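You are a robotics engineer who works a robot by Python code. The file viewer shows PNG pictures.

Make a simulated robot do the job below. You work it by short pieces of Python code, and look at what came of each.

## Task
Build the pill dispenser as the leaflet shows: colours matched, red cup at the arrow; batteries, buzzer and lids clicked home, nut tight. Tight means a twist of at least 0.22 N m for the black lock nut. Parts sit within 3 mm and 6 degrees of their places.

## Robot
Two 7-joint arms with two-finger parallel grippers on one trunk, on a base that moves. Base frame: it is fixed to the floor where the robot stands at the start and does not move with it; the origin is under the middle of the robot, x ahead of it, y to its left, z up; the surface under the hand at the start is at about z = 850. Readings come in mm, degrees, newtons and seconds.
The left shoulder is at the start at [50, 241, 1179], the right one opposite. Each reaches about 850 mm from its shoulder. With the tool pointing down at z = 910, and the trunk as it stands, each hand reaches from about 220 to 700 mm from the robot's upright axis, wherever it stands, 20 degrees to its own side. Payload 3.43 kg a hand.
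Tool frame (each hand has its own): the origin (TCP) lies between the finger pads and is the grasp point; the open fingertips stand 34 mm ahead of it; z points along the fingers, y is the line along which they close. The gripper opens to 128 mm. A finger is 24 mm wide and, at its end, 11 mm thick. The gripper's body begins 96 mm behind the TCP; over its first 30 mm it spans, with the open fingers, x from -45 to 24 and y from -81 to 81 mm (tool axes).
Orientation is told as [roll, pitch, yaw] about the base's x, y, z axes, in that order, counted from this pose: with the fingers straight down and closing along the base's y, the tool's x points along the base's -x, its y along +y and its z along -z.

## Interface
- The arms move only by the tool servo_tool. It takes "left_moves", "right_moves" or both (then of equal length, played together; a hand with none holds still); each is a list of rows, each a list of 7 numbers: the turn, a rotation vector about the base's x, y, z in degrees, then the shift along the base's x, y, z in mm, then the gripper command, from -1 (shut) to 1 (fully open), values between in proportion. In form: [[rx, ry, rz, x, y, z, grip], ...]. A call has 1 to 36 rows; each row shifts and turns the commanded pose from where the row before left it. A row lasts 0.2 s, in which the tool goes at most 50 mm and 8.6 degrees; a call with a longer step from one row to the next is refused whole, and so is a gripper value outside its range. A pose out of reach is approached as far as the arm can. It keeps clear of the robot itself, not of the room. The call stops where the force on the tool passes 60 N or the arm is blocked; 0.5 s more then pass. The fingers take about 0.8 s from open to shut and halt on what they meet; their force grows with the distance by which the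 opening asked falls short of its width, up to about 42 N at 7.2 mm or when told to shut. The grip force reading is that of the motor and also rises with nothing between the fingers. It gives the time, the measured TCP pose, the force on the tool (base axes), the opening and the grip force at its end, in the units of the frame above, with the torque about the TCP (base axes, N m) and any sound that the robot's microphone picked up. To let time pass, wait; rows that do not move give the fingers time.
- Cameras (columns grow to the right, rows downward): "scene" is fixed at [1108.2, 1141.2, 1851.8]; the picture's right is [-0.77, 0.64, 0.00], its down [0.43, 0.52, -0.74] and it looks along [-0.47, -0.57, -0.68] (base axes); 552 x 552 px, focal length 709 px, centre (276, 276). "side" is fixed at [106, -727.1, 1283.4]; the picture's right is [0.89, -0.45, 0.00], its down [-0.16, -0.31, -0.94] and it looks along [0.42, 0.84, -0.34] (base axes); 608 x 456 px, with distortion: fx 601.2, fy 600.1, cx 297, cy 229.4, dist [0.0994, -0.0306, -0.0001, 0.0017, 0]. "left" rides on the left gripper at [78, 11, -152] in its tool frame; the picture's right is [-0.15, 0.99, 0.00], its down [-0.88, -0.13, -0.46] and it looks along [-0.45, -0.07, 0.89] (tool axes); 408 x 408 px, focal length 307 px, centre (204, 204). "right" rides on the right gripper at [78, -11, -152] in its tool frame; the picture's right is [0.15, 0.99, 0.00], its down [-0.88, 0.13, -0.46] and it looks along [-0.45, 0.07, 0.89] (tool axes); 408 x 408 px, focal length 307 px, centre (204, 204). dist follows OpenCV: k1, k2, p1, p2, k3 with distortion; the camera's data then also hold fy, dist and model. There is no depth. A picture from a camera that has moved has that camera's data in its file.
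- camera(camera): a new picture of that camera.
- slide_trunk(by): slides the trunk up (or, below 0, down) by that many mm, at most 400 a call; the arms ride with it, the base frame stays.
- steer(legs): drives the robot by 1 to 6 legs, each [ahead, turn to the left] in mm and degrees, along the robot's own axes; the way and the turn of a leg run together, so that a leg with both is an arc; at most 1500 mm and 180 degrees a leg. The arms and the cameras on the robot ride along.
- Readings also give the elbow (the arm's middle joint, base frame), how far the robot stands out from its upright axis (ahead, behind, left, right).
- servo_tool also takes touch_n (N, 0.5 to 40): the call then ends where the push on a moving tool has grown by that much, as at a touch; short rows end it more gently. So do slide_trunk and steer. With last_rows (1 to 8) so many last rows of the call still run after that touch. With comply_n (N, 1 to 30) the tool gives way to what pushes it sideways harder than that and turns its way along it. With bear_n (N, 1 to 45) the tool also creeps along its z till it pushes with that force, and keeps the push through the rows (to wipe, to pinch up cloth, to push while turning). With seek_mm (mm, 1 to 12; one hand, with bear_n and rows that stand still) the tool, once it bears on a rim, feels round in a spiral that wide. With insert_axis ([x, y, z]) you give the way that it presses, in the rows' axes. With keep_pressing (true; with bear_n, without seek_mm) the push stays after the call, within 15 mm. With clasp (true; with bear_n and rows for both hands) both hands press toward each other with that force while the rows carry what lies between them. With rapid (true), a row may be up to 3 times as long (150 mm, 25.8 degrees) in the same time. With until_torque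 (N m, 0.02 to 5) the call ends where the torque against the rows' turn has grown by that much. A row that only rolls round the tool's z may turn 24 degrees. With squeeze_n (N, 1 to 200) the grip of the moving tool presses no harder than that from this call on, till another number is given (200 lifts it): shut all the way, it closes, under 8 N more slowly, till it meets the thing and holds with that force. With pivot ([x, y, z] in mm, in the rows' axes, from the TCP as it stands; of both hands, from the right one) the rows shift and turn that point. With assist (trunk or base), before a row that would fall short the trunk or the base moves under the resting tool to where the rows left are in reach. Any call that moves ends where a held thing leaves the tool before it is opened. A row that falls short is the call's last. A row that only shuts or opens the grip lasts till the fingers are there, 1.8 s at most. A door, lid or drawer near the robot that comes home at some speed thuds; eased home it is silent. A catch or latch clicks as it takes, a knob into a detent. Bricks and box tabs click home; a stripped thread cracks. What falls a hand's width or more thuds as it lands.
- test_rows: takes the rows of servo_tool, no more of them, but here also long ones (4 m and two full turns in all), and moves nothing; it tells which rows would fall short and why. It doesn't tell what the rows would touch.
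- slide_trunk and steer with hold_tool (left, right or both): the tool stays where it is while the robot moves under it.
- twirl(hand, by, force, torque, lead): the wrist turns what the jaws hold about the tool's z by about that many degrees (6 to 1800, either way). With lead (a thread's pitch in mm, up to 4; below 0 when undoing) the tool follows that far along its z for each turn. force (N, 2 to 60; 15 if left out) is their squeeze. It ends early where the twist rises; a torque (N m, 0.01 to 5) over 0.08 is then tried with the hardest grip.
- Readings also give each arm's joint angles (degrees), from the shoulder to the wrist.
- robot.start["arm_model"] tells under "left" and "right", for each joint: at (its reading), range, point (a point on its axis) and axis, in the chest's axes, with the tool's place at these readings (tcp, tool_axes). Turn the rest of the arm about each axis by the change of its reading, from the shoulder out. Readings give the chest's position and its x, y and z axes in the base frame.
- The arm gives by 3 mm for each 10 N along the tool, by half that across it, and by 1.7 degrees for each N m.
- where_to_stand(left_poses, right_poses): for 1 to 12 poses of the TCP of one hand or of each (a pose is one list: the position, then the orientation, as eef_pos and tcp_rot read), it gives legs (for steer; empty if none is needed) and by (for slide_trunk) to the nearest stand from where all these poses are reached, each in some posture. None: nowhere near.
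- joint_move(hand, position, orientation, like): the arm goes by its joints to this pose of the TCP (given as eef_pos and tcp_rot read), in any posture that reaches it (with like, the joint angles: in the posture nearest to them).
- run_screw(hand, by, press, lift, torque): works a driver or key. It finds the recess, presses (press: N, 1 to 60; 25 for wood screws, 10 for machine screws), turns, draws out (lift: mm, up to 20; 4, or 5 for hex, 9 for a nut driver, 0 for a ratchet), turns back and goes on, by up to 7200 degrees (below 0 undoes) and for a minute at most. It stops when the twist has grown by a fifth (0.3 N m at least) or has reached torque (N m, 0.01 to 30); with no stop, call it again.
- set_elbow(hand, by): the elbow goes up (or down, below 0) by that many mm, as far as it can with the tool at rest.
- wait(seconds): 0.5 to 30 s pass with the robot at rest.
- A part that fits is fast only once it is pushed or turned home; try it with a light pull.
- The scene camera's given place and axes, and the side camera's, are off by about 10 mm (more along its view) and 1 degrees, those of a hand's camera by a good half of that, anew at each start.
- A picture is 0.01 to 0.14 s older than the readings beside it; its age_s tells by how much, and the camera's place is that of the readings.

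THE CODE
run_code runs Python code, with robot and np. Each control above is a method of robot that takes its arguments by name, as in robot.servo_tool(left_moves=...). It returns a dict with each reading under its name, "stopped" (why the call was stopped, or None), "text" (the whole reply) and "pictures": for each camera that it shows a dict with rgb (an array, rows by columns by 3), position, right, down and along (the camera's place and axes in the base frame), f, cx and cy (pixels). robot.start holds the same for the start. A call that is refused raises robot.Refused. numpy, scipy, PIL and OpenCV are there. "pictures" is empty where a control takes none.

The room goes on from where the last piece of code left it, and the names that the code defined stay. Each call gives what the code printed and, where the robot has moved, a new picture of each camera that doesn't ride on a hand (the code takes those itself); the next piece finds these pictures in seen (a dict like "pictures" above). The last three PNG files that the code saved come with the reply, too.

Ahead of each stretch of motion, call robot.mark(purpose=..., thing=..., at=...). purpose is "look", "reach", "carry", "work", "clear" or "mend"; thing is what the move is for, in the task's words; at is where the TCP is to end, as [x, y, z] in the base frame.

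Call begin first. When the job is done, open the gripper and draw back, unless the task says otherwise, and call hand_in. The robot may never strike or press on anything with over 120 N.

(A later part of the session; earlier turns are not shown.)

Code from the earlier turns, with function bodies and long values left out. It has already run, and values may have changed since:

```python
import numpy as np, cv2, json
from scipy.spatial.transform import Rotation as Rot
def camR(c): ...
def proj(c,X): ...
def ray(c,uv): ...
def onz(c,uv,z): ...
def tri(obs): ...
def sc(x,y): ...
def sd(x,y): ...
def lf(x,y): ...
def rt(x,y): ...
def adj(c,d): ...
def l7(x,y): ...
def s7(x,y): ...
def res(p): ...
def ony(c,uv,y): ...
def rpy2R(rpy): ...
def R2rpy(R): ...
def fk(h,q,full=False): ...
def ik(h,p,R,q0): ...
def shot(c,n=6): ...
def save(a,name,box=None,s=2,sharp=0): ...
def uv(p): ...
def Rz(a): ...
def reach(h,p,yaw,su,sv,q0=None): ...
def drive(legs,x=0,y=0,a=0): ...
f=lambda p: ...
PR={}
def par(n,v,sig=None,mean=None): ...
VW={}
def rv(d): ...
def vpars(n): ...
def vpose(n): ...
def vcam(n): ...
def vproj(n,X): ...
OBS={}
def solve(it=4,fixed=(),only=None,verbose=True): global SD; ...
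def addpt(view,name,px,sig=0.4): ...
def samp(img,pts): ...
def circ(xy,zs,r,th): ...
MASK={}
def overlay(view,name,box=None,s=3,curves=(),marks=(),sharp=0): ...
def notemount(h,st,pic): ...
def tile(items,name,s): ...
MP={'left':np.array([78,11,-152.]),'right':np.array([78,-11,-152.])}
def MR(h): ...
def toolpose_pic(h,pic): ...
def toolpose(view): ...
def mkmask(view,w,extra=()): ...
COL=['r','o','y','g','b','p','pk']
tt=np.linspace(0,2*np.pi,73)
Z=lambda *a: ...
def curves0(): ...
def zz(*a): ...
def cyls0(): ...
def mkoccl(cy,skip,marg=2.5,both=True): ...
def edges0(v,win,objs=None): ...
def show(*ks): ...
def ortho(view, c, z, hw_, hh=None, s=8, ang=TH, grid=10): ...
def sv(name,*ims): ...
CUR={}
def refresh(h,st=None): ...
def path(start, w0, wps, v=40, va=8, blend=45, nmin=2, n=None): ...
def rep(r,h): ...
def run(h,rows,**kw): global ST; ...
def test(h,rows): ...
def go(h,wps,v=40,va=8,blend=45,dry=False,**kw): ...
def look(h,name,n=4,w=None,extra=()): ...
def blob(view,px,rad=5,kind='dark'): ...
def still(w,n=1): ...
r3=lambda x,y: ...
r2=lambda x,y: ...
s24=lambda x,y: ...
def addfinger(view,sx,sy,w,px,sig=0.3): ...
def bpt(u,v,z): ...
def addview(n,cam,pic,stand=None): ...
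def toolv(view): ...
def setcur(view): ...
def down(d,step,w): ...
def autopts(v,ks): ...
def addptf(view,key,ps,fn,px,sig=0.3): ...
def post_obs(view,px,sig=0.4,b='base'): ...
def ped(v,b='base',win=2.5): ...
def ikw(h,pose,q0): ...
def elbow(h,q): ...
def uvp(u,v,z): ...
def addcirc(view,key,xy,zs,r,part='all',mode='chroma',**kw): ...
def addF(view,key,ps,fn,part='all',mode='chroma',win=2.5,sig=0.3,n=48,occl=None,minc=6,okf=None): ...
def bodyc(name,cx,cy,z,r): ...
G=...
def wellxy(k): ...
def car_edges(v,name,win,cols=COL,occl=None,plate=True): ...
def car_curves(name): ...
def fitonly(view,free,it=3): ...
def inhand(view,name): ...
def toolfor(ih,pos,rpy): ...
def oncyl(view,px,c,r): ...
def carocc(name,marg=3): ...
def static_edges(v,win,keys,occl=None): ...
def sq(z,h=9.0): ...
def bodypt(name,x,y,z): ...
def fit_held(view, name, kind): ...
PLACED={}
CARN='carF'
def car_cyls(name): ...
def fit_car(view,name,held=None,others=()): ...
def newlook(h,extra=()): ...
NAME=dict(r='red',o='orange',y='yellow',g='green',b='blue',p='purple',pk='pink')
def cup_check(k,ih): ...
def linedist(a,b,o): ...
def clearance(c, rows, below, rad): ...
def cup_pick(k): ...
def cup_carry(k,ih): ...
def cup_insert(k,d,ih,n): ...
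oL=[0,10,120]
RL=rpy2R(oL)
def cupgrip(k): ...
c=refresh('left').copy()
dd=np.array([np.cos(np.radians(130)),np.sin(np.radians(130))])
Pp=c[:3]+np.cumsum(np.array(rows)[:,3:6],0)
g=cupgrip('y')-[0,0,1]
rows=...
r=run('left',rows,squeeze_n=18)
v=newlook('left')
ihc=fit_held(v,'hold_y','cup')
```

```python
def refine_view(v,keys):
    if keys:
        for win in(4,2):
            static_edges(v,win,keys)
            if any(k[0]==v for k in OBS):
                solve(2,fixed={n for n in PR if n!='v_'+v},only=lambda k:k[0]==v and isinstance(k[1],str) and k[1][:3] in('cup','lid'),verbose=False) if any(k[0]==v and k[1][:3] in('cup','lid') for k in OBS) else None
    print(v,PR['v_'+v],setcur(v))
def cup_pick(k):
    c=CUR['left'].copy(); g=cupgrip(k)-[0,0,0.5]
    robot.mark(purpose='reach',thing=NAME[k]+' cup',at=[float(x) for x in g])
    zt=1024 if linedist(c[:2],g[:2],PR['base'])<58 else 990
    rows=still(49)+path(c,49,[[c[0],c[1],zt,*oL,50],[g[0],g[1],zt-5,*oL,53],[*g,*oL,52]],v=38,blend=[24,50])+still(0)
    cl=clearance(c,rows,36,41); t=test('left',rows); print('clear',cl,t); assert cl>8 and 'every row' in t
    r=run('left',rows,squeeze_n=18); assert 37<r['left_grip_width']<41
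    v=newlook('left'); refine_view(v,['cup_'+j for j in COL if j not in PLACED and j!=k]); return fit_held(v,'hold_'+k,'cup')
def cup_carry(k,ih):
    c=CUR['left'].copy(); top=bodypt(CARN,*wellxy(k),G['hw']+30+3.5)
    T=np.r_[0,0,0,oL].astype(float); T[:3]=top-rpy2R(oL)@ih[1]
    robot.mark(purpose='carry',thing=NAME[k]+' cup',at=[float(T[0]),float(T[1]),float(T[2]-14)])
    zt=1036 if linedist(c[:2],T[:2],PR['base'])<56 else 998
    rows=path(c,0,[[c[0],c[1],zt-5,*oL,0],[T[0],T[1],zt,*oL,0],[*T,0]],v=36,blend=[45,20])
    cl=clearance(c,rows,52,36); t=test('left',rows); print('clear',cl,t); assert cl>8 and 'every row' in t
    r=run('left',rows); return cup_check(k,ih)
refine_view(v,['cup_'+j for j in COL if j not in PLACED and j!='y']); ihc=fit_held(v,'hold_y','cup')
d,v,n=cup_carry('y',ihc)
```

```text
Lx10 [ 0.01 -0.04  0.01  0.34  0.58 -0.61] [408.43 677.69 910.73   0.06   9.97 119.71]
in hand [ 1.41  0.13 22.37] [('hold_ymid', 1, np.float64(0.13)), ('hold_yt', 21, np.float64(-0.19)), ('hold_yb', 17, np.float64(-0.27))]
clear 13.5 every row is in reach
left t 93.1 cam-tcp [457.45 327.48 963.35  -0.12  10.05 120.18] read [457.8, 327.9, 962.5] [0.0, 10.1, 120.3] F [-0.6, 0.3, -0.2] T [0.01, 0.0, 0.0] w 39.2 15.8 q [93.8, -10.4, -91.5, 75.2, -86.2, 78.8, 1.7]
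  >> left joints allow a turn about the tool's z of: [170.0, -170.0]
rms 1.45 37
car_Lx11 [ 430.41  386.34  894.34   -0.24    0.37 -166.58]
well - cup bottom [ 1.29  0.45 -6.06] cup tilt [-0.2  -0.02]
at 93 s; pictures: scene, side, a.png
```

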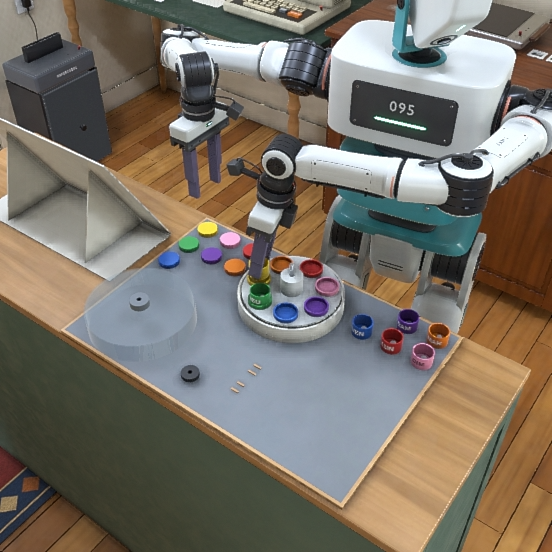

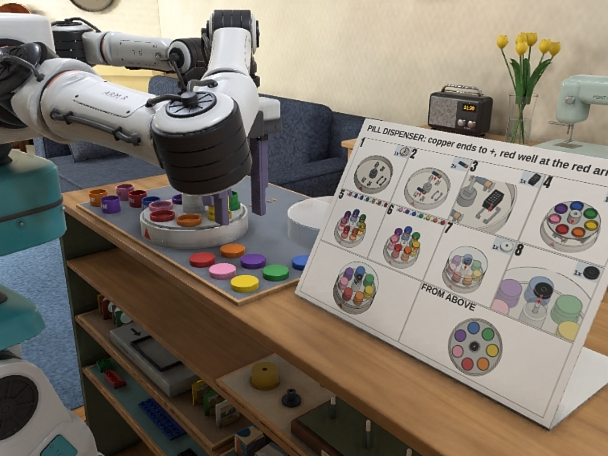

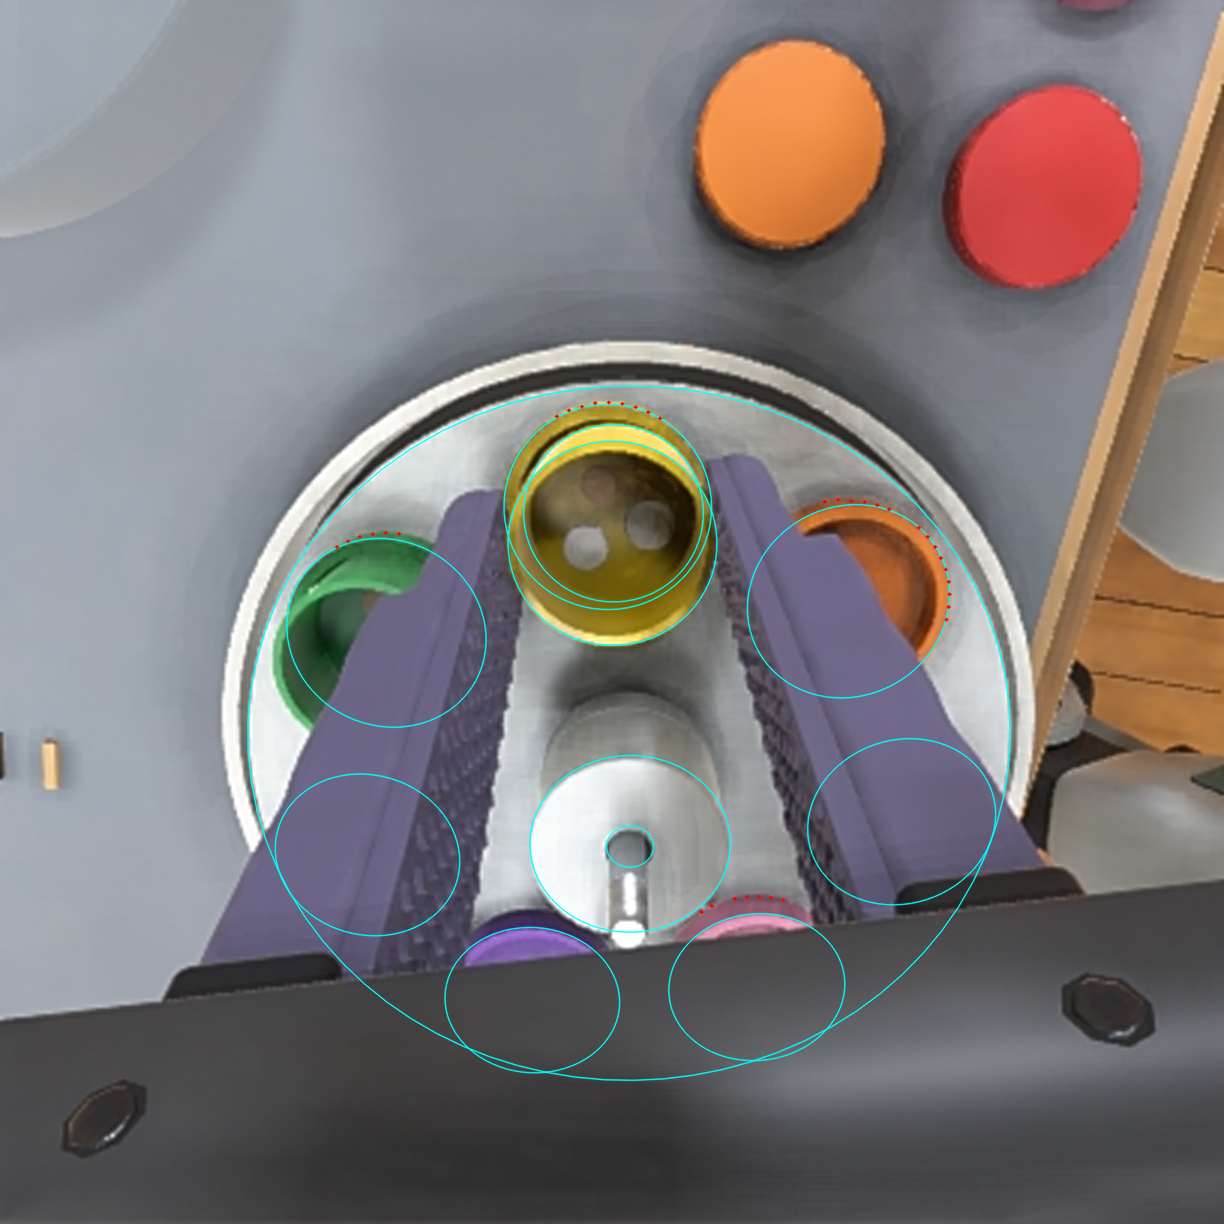

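```python
d2,v,n=cup_insert('y',d,ihc,n)
```

```text
left t 95.3 cam-tcp [458.   327.25 946.88  -0.11  10.01 120.25] read [458.5, 326.6, 947.7] [-0.1, 10.1, 120.3] F [-1.0, 0.5, 0.7] T [0.0, 0.01, 0.0] w 39.2 16.4 q [92.3, -10.7, -92.8, 74.9, -87.3, 77.4, 1.5]
  >> left joints allow a turn about the tool's z of: [170.0, -170.0] | stopped in row 9 (left hand): the force on the tool changed by as much as was asked; the commanded pose now lies on the row's line, as far along as the tool got
rms 1.16 25
car_Lx12 [ 430.48  386.17  894.35   -0.38    0.36 -167.16]
well - cup bottom [ 0.21  0.14 10.23] cup tilt [-0.17 -0.05]
sunk into the well by 10.2
at 95 s; pictures: scene, side, a.png
```

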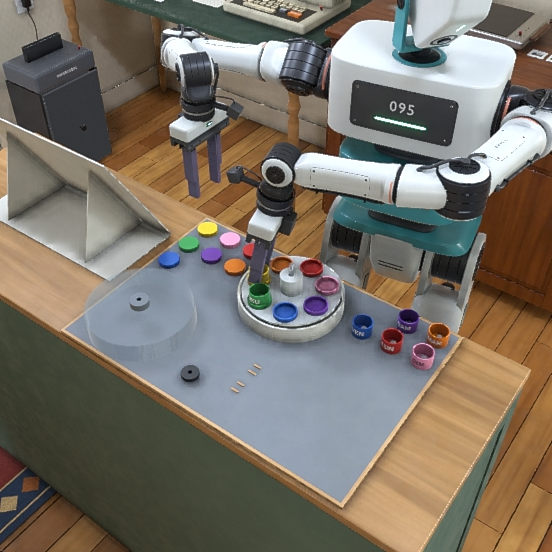

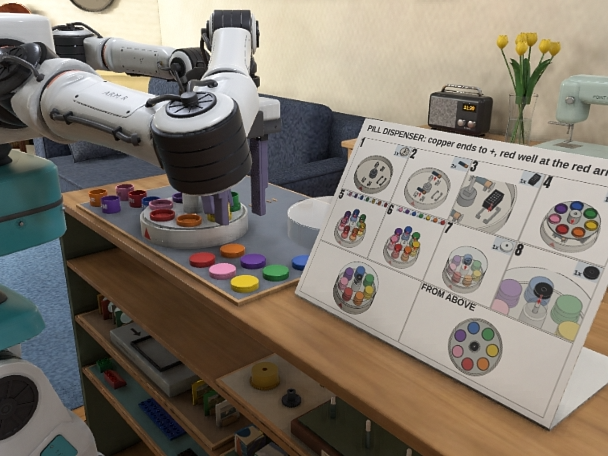

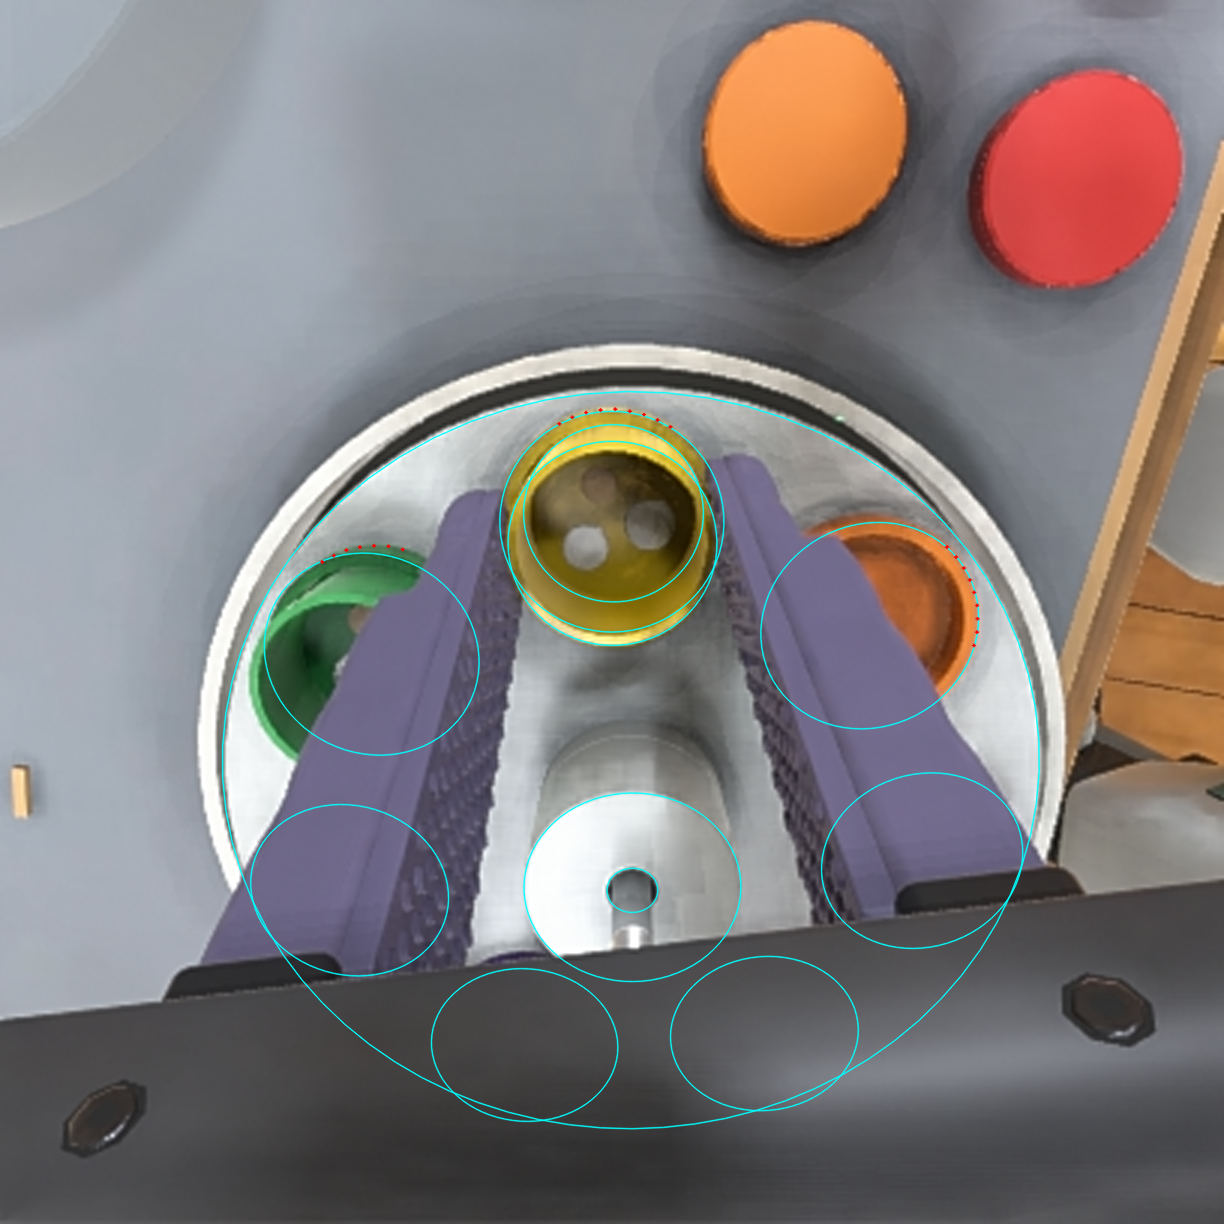

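```python
def mkmask(view,w,extra=()):
    h=VW[view]['cam']; d=PR['cam_'+h]; m=np.zeros((408,408),np.uint8)
    def pj(Xt):
        q=((Xt+PR['tip_'+h]-MP[h])@MR(h)-d[3:])@rv(d[:3]); return 204+307.4*q[:,:2]/q[:,2:]
    for sy in(-1,1):
        for z0,z1,t in[(34,-8,11.5),(-8,-96,18)]:
            B=np.array([[x,sy*(w/2+y),z] for x in(-12,12) for y in(0,t) for z in(z0,z1)],float)
            cv2.fillConvexPoly(m,cv2.convexHull(np.round(pj(B)-0.5).astype(np.int32)),1)
    for B in extra: cv2.fillConvexPoly(m,cv2.convexHull(pj(B).astype(np.int32)),1)
    poly=[(0,338),(408,291),(408,408),(0,408)] if h=='left' else [(0,292),(408,336),(408,408),(0,408)]
    cv2.fillConvexPoly(m,np.array(poly,np.int32),1)
    MASK[view]=cv2.dilate(m,np.ones((5,5),np.uint8))
def fit_car(view,name,held=None,others=()):
    par(name,PR[CARN].copy(),[3,3,1.5,0.2,0.2,1.0])
    for win in(5,3,2):
        cy=car_cyls(name)
        if held is not None: cy['held']=held
        for v in[view,*others]:
            for k in COL:
                oc=mkoccl({a:b for a,b in cy.items() if a!='w'+k},[],1.0,False); ob=mkoccl({a:b for a,b in cy.items() if a not in('w'+k,'hub')},[],1.0,True)
                addF(v,name+k+'t',[name],bodyc(name,*wellxy(k),G['hw'],G['rw']),'far',win=win,occl=ob,n=72); addF(v,name+k+'b',[name],bodyc(name,*wellxy(k),G['hp']-1,G['rw']),'near',win=win,occl=oc,n=72)
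            if win<5: addF(v,name+'hub',[name],bodyc(name,0,0,G['hh'],G['rh']),'all','any',win=win,n=72,minc=10,occl=mkoccl({a:b for a,b in cy.items() if a=='held'},[],1.0,False),sig=0.4)
        fx=[n for n in PR if n!=name]; solve(2,fixed=set(fx),only=lambda k:isinstance(k[1],str) and k[1].startswith(name),verbose=win==2)
    print(name,PR[name])
PLACED['y']='cup'
ihc=cup_pick('o')
d,v,n=cup_carry('o',ihc)
```

```text
clear 11.8 every row is in reach
left t 100.6 cam-tcp [284.59 646.89 909.1    0.07  10.07 119.74] read [283.5, 646.2, 909.2] [0.1, 10.0, 119.8] F [0.2, 0.3, 0.1] T [-0.01, 0.01, -0.01] w 39.3 15.6 q [83.7, 58.6, -91.3, 124.3, -93.1, 76.8, -18.9]
  >> left joints allow a turn about the tool's z of: [150.0, -190.0]
Lx13 [ 0.    0.09 -0.09  0.56  0.96 -0.84] [283.59 647.21 910.16   0.13  10.06 119.86]
in hand [ 1.48  0.1  21.95] [('hold_omid', 1, np.float64(0.1)), ('hold_ot', 23, np.float64(-0.14)), ('hold_ob', 17, np.float64(-0.14))]
clear 16.7 every row is in reach
left t 104.5 cam-tcp [396.87 327.15 962.46   0.07  10.   119.77] read [397.0, 327.1, 961.0] [0.1, 10.0, 119.8] F [-0.6, 0.3, 0.5] T [-0.02, 0.02, 0.0] w 39.0 15.4 q [94.9, -5.4, -92.6, 91.8, -87.2, 76.9, 12.8]
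  >> left joints allow a turn about the tool's z of: [180.0, -160.0]
rms 1.64 231
car_Lx14 [ 430.61  386.48  895.73   -0.29    0.22 -166.95]
well - cup bottom [ 0.95  0.5  -4.45] cup tilt [-0.02 -0.08]
at 104 s; pictures: scene, side, a.png
```

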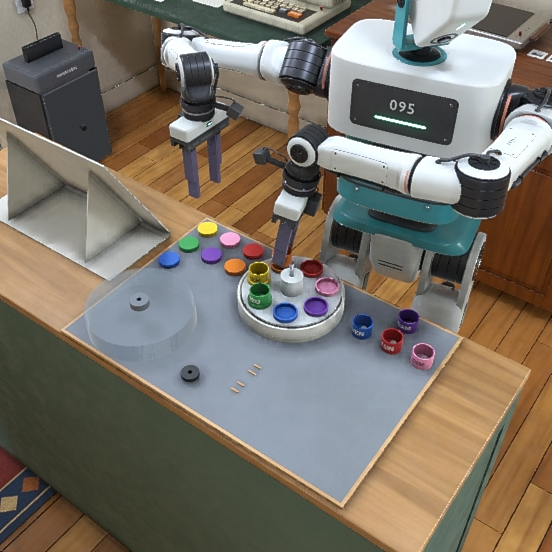

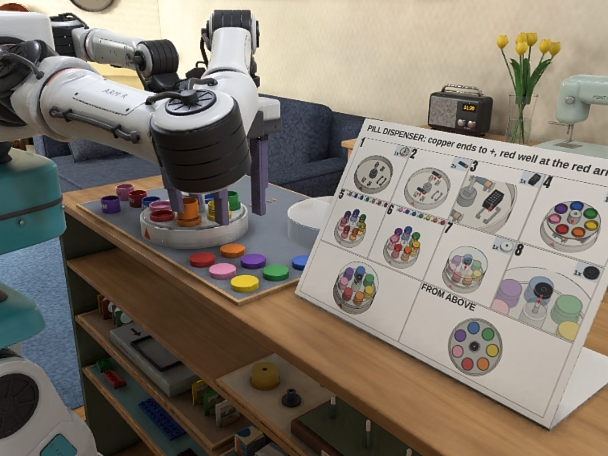

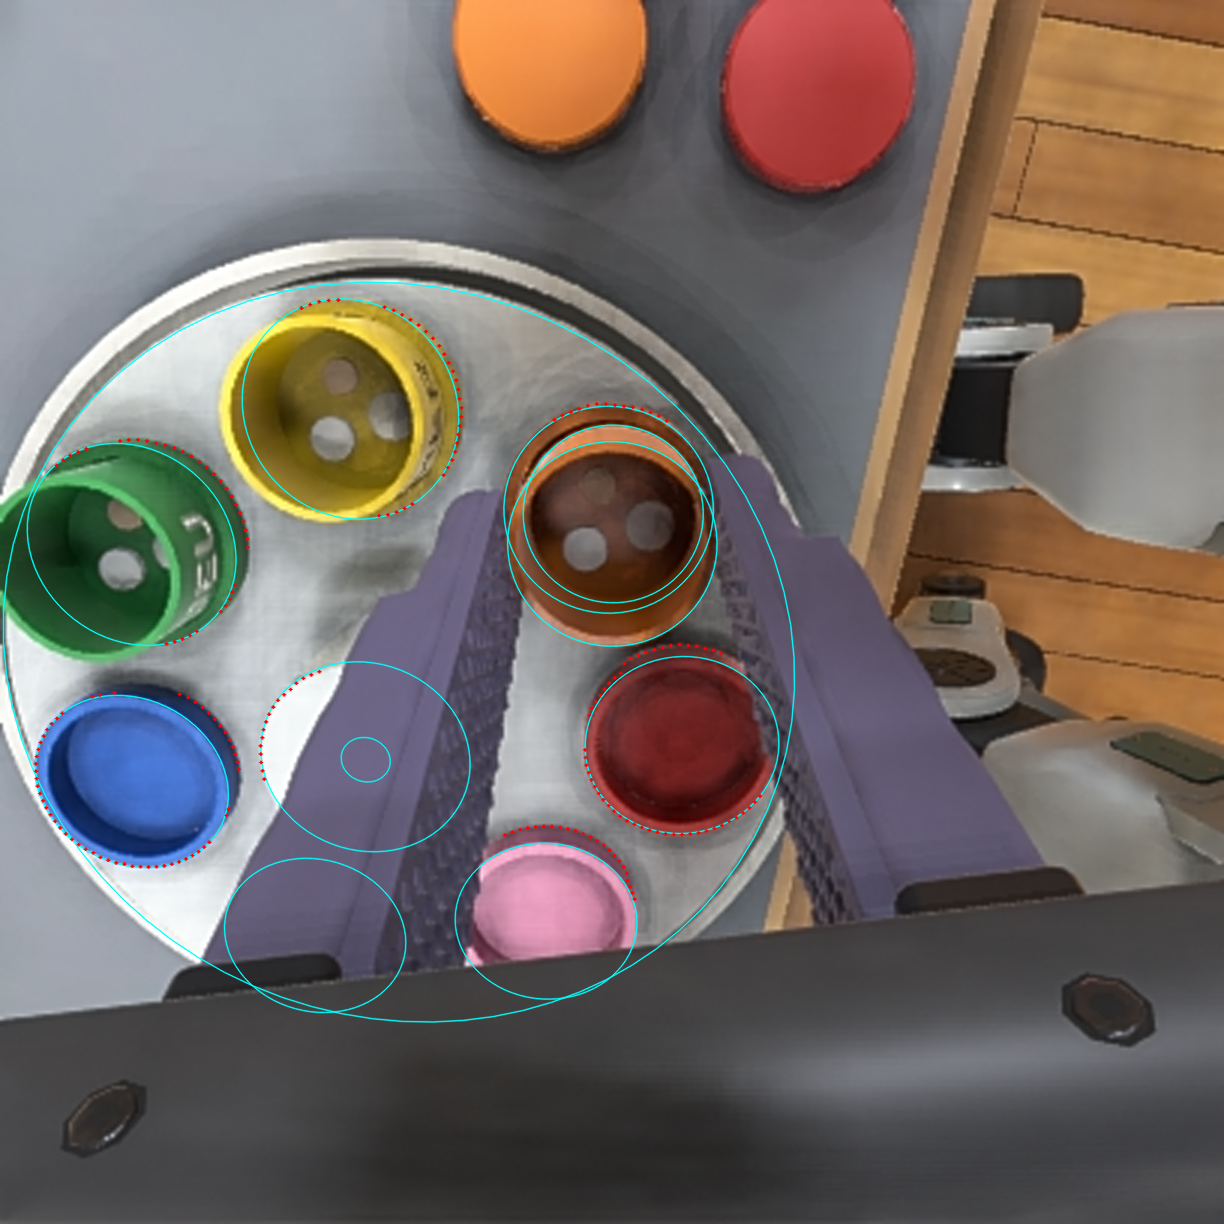

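```python
d2,v,n=cup_insert('o',d,ihc,n)
assert d2[2]>8.3
PLACED['o']='cup'; PR['carF'][5]=PR[n][5]
ihc=cup_pick('r')
d,v,n=cup_carry('r',ihc)
```

```text
left t 106.8 cam-tcp [399.63 327.73 946.72   0.07  10.04 119.91] read [399.8, 327.4, 946.4] [0.0, 10.0, 119.8] F [-1.3, 0.5, 1.0] T [0.04, -0.02, -0.02] w 39.0 15.6 q [93.6, -5.6, -93.9, 91.2, -88.5, 75.8, 12.5]
  >> left joints allow a turn about the tool's z of: [180.0, -160.0] | stopped in row 9 (left hand): the force on the tool changed by as much as was asked; the commanded pose now lies on the row's line, as far along as the tool got
rms 1.91 209
car_Lx15 [ 431.03  386.65  895.47   -0.53    0.79 -166.36]
well - cup bottom [-0.86 -0.27 10.34] cup tilt [-0.04 -0.05]
sunk into the well by 10.3
clear 14.2 every row is in reach
left t 111.6 cam-tcp [360.62 600.83 909.78  -0.24   9.93 120.21] read [361.1, 599.8, 910.2] [-0.2, 9.9, 120.1] F [-0.7, -0.4, -0.3] T [0.02, -0.02, 0.0] w 39.4 15.7 q [85.1, 41.0, -92.3, 110.8, -93.1, 76.5, -14.3]
  >> left joints allow a turn about the tool's z of: [150.0, -180.0]
Lx16 [ 0.02  0.02 -0.    0.2   0.12 -1.72] [360.52 600.29 911.43  -0.22   9.95 120.22]
in hand [ 1.61  0.   23.36] [('hold_rmid', 1, np.float64(0.0)), ('hold_rt', 24, np.float64(-0.04)), ('hold_rb', 12, np.float64(-0.41))]
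clear 31.7 every row is in reach
left t 114.2 cam-tcp [357.47 374.42 961.12   0.09  10.15 119.86] read [359.0, 373.7, 961.1] [0.1, 10.2, 120.0] F [-0.1, 0.0, -0.7] T [-0.02, 0.02, 0.0] w 39.0 16.2 q [93.2, 5.3, -90.1, 106.1, -89.7, 79.4, 16.7]
  >> left joints allow a turn about the tool's z of: [180.0, -150.0]
rms 1.56 243
car_Lx17 [ 430.16  387.07  894.33   -0.21   -0.14 -166.53]
well - cup bottom [ 1.73  1.4  -2.56] cup tilt [0.17 0.33]
at 114 s; pictures: scene, side, a.png
```

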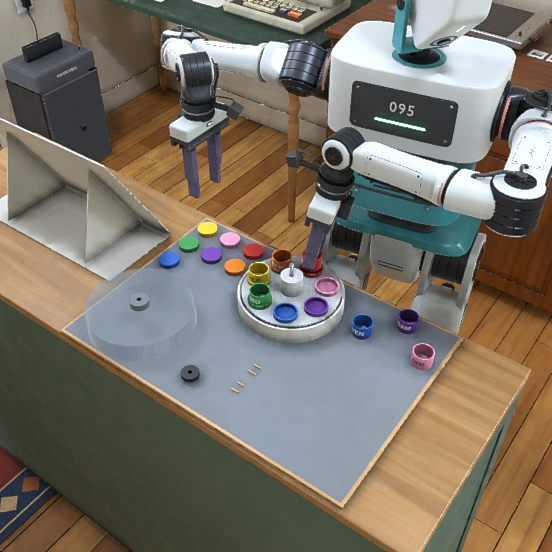

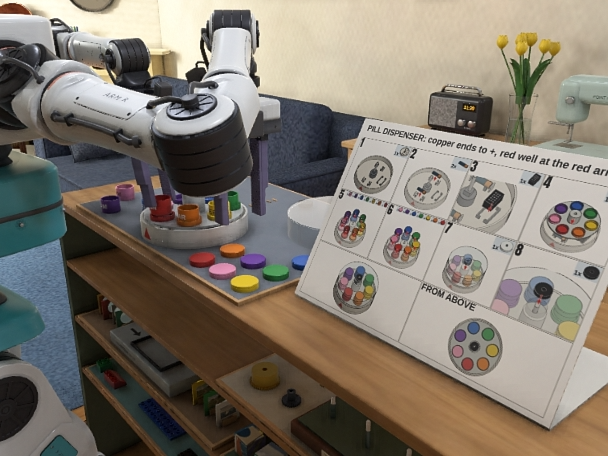

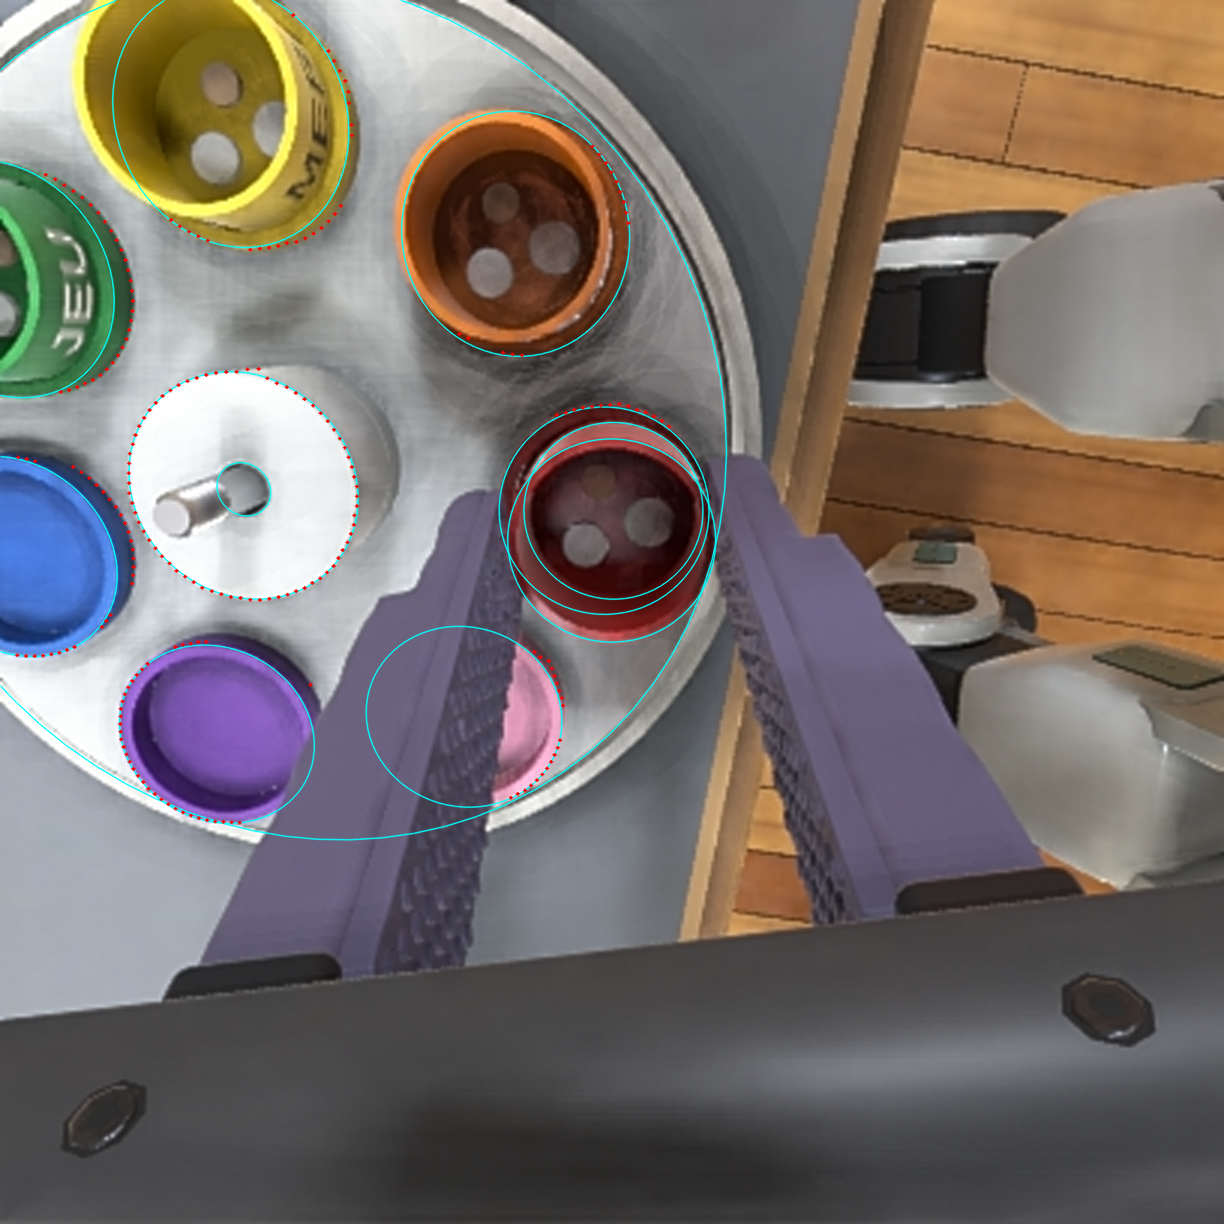

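```python
BX=np.array([-0.6,0,0])
d2,v,n=cup_insert('r',d+BX,ihc,n)
assert d2[2]>8.3
PLACED['r']='cup'; PR['carF'][5]=PR[n][5]
ihc=cup_pick('b')
d,v,n=cup_carry('b',ihc)
```

```text
left t 116.7 cam-tcp [359.72 375.03 948.49   0.08  10.19 119.89] read [359.6, 375.6, 949.1] [0.1, 10.2, 119.8] F [0.3, 0.4, 1.2] T [0.05, -0.03, 0.0] w 39.0 16.1 q [92.0, 5.5, -91.4, 106.0, -91.2, 78.4, 16.4]
  >> left joints allow a turn about the tool's z of: [180.0, -150.0] | stopped in row 10 (left hand): the force on the tool changed by as much as was asked; the commanded pose now lies on the row's line, as far along as the tool got
rms 1.33 233
car_Lx18 [ 431.23  385.76  895.25   -0.51    0.9  -166.49]
well - cup bottom [ 0.35 -0.65  9.71] cup tilt [0.14 0.36]
sunk into the well by 9.7
clear 24.4 every row is in reach
left t 120.2 cam-tcp [377.86 539.12 908.67  -0.1    9.91 120.09] read [377.1, 538.9, 906.3] [0.1, 9.9, 120.1] F [-0.2, -0.4, 0.2] T [-0.01, 0.01, 0.03] w 39.0 16.2 q [85.5, 30.7, -92.1, 108.6, -93.9, 77.2, -6.1]
  >> left joints allow a turn about the tool's z of: [160.0, -180.0]
Lx19 [-0.03  0.04 -0.02  0.75  0.57 -0.14] [376.84 539.34 908.98  -0.07   9.87 120.13]
in hand [ 0.2  -0.07 20.72] [('hold_bmid', 1, np.float64(-0.07)), ('hold_bb', 19, np.float64(-0.08))]
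clear 30.4 every row is in reach
left t 122.4 cam-tcp [482.23 432.83 962.13   0.     9.93 120.13] read [481.7, 433.9, 962.6] [0.1, 9.9, 120.1] F [-0.1, -1.0, -0.4] T [-0.02, 0.02, 0.02] w 39.0 16.0 q [91.2, 3.0, -88.7, 77.5, -87.4, 81.8, -9.7]
  >> left joints allow a turn about the tool's z of: [160.0, -180.0]
rms 1.74 280
car_Lx20 [ 431.66  385.52  894.14   -0.25    0.36 -166.37]
well - cup bottom [ 1.73  0.4  -5.75] cup tilt [0.03 0.08]
at 122 s; pictures: scene, side, a.png
```

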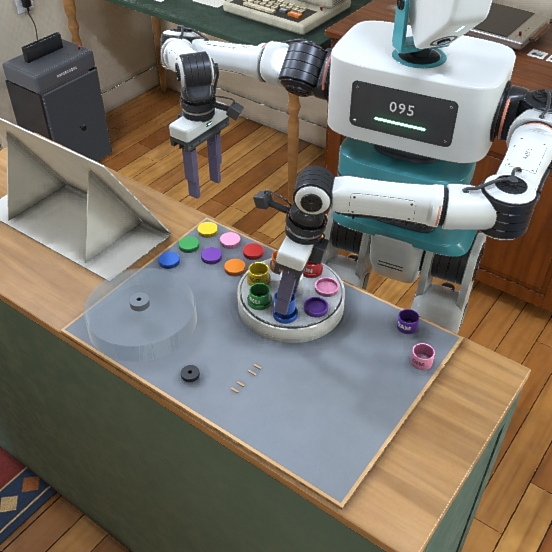

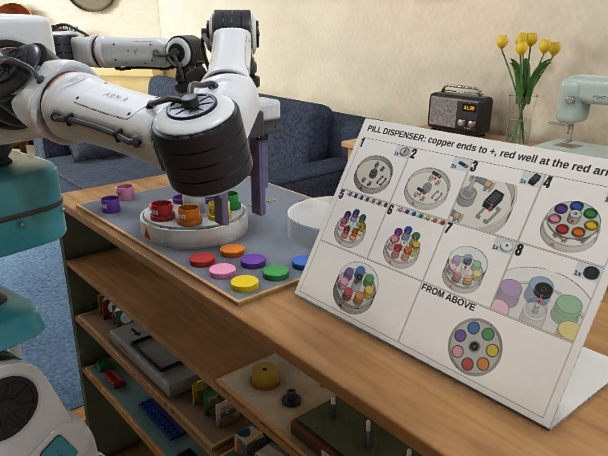

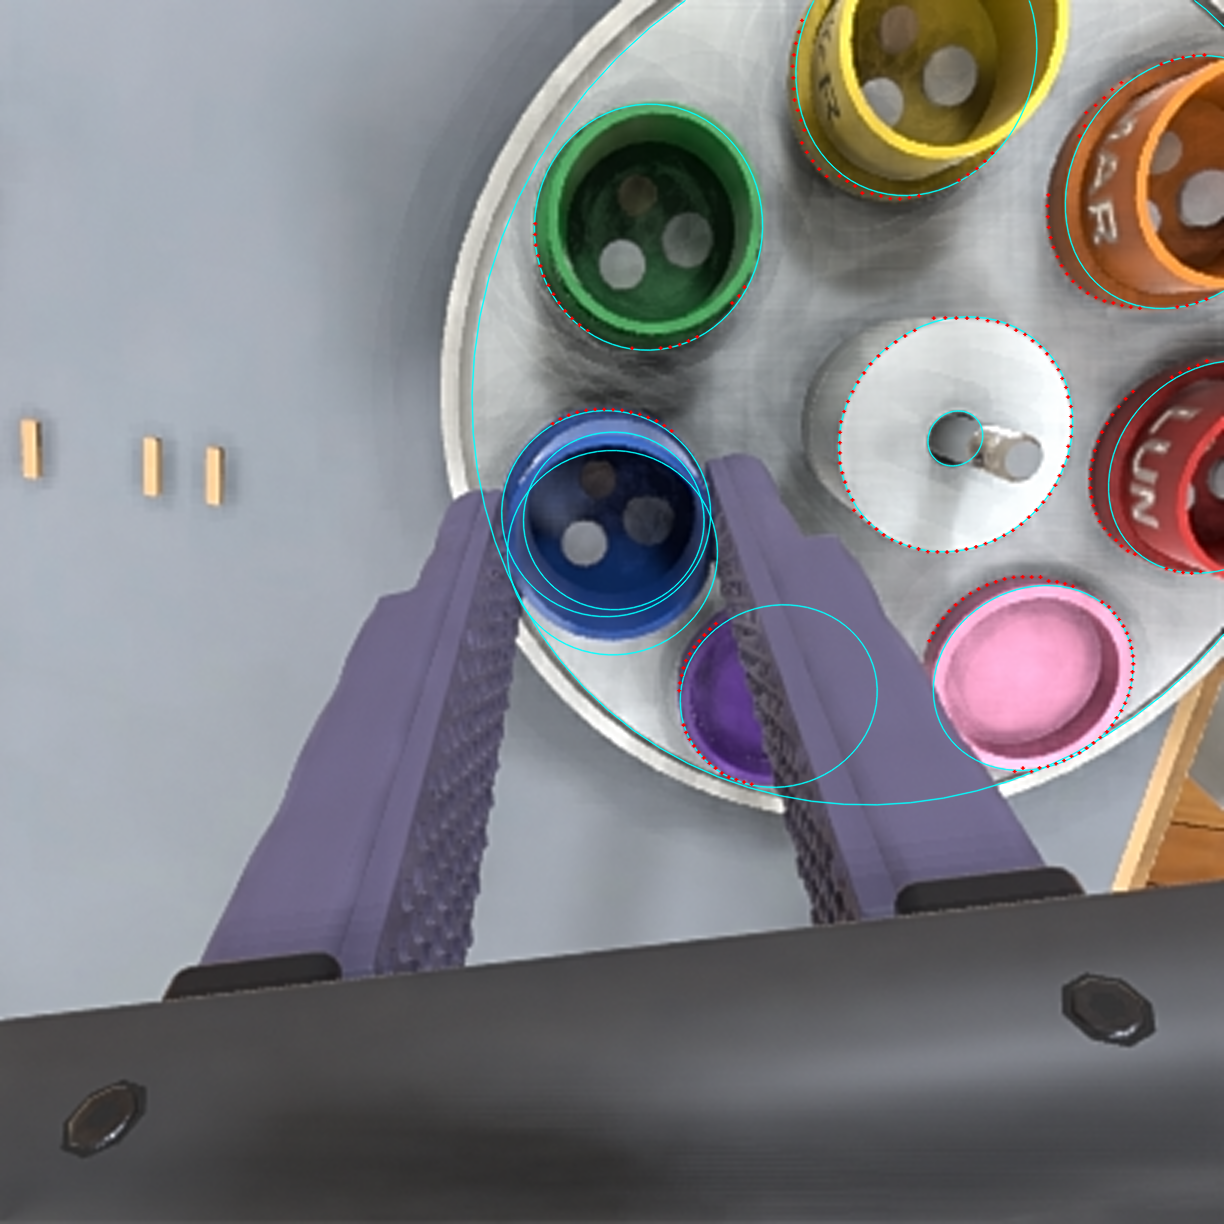

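```python
def fit_held(view,name,kind,z0=None):
    R,p=toolv(view); r_,h_=(20.0,30.0) if kind=='cup' else (G['rl']-0.1,10.0)
    if z0 is None: z0=zz('h_cup')-0.4 if kind=='cup' else zz('h_lid')
    c0=p+R[:,2]*(z0-p[2])/R[2,2]; ex=R[:,0]*[1,1,0]; ex/=np.linalg.norm(ex)
    mine=lambda k:k[0]==view and isinstance(k[1],str) and k[1].startswith(name)
    def once(dx):
        par(name,[*(c0+dx*ex),0,0,0],[5,5,0.4,0.02,0.02,0.02])
        OBS[(view,name+'mid')]=([name],lambda:np.array([(PR[name][:3]-p)@R[:,1]/0.3]),1.0)
        for win in(4,3,2):
            addF(view,name+'t',[name],bodyc(name,0,0,0,r_),'far',win=win,n=72); addF(view,name+'b',[name],bodyc(name,0,0,-h_,r_),'near',win=win,n=72)
            solve(2,fixed={n for n in PR if n!=name},only=mine,verbose=False)
        return sum((np.abs(OBS[k][1]())<2).sum() for k in OBS if mine(k))
    ds=[0,2,4,-2]; sc_=[once(x) for x in ds]; once(ds[int(np.argmax(sc_))])
    ih=inhand(view,name); res=[(k[1],len(OBS[k][1]()),float(np.round(np.median(OBS[k][1]())*0.3,2))) for k in OBS if mine(k)]
    print('in hand',ih[1],sc_,res); assert len(res)==3; return ih
ihc=fit_held('Lx19','hold_b','cup')
d,v,n=cup_check('b',ihc)
```

```text
in hand [ 3.03  0.04 21.  ] [np.int64(14), np.int64(36), np.int64(37), np.int64(1)] [('hold_bmid', 1, 0.04), ('hold_bt', 22, -0.09), ('hold_bb', 14, -0.23)]
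rms 1.76 279
car_Lx21 [ 431.64  385.53  894.09   -0.25    0.37 -166.36]
well - cup bottom [ 0.39  2.94 -5.99] cup tilt [0.03 0.08]
at 122 s; pictures: a.png
```

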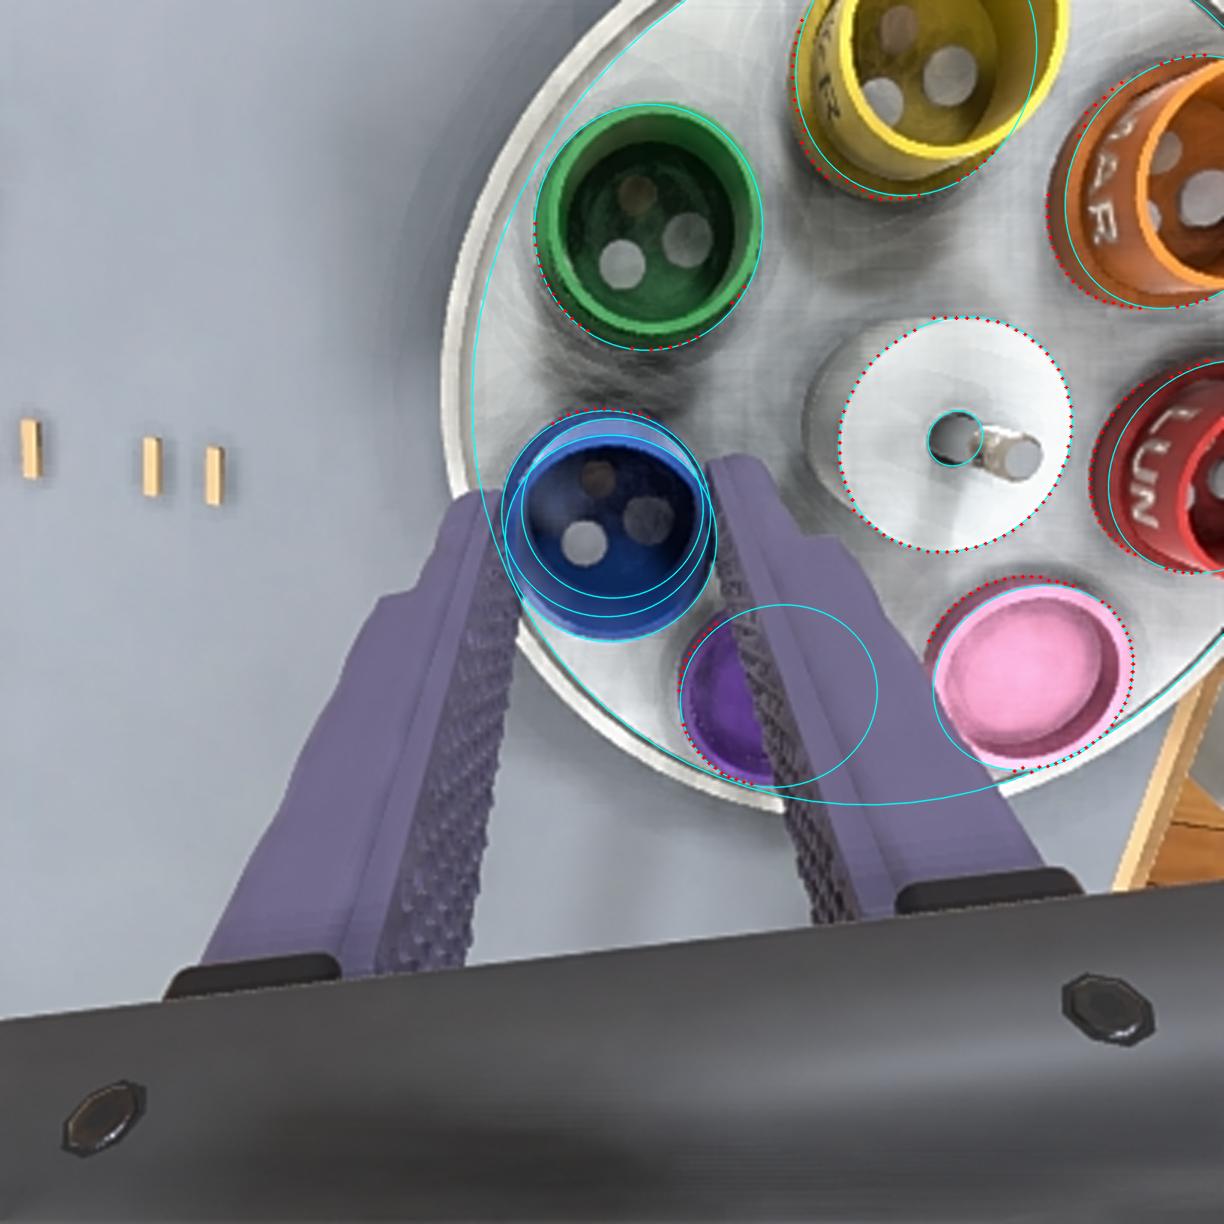

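```python
d2,v,n=cup_insert('b',d+BX,ihc,n)
assert d2[2]>8.3
PLACED['b']='cup'; PR['carF'][5]=PR[n][5]; PR['carF'][:2]=(PR['carF'][:2]+PR[n][:2])/2
ihc=cup_pick('p')
d,v,n=cup_carry('p',ihc)
```

```text
left t 124.8 cam-tcp [482.89 436.06 946.66   0.1    9.98 120.13] read [483.1, 434.8, 946.5] [0.2, 10.0, 120.1] F [1.2, -0.2, 2.1] T [0.0, 0.04, -0.05] w 39.0 15.4 q [89.7, 3.3, -89.7, 77.6, -88.5, 80.4, -9.9]
  >> left joints allow a turn about the tool's z of: [160.0, -180.0] | stopped in row 10 (left hand): the force on the tool changed by as much as was asked; the commanded pose now lies on the row's line, as far along as the tool got
rms 1.68 255
car_Lx22 [ 431.76  386.61  894.39   -0.34    0.06 -166.46]
well - cup bottom [0.03 0.78 9.48] cup tilt [0.09 0.18]
sunk into the well by 9.5
clear 26.7 every row is in reach
left t 129.2 cam-tcp [299.48 582.2  909.91  -0.04   9.96 119.76] read [298.6, 584.1, 910.1] [0.2, 9.9, 119.7] F [-0.6, 0.7, -0.9] T [0.0, 0.03, 0.02] w 39.0 16.2 q [85.5, 47.1, -91.7, 125.4, -94.3, 77.8, -6.2]
  >> left joints allow a turn about the tool's z of: [160.0, -180.0]
Lx23 [-0.04 -0.05 -0.   -0.85  0.72 -0.44] [300.13 583.17 910.6   -0.09   9.93 119.74]
in hand [ 0.35  0.04 22.45] [np.int64(43), np.int64(43), np.int64(43), np.int64(43)] [('hold_pmid', 1, 0.04), ('hold_pt', 23, 0.02), ('hold_pb', 19, 0.01)]
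clear 34.1 every row is in reach
left t 131.8 cam-tcp [426.01 462.29 960.53   0.07   9.91 119.69] read [426.0, 460.6, 961.8] [0.2, 9.9, 119.7] F [0.1, 0.1, -0.3] T [0.0, 0.04, -0.04] w 39.0 16.0 q [91.5, 13.9, -88.4, 95.1, -87.7, 81.9, -3.2]
  >> left joints allow a turn about the tool's z of: [160.0, -170.0]
rms 1.58 224
car_Lx24 [ 431.11  386.42  894.21   -0.28    0.3  -166.69]
well - cup bottom [ 2.54 -2.01 -2.5 ] cup tilt [0.15 0.06]
at 132 s; pictures: scene, side, a.png
```

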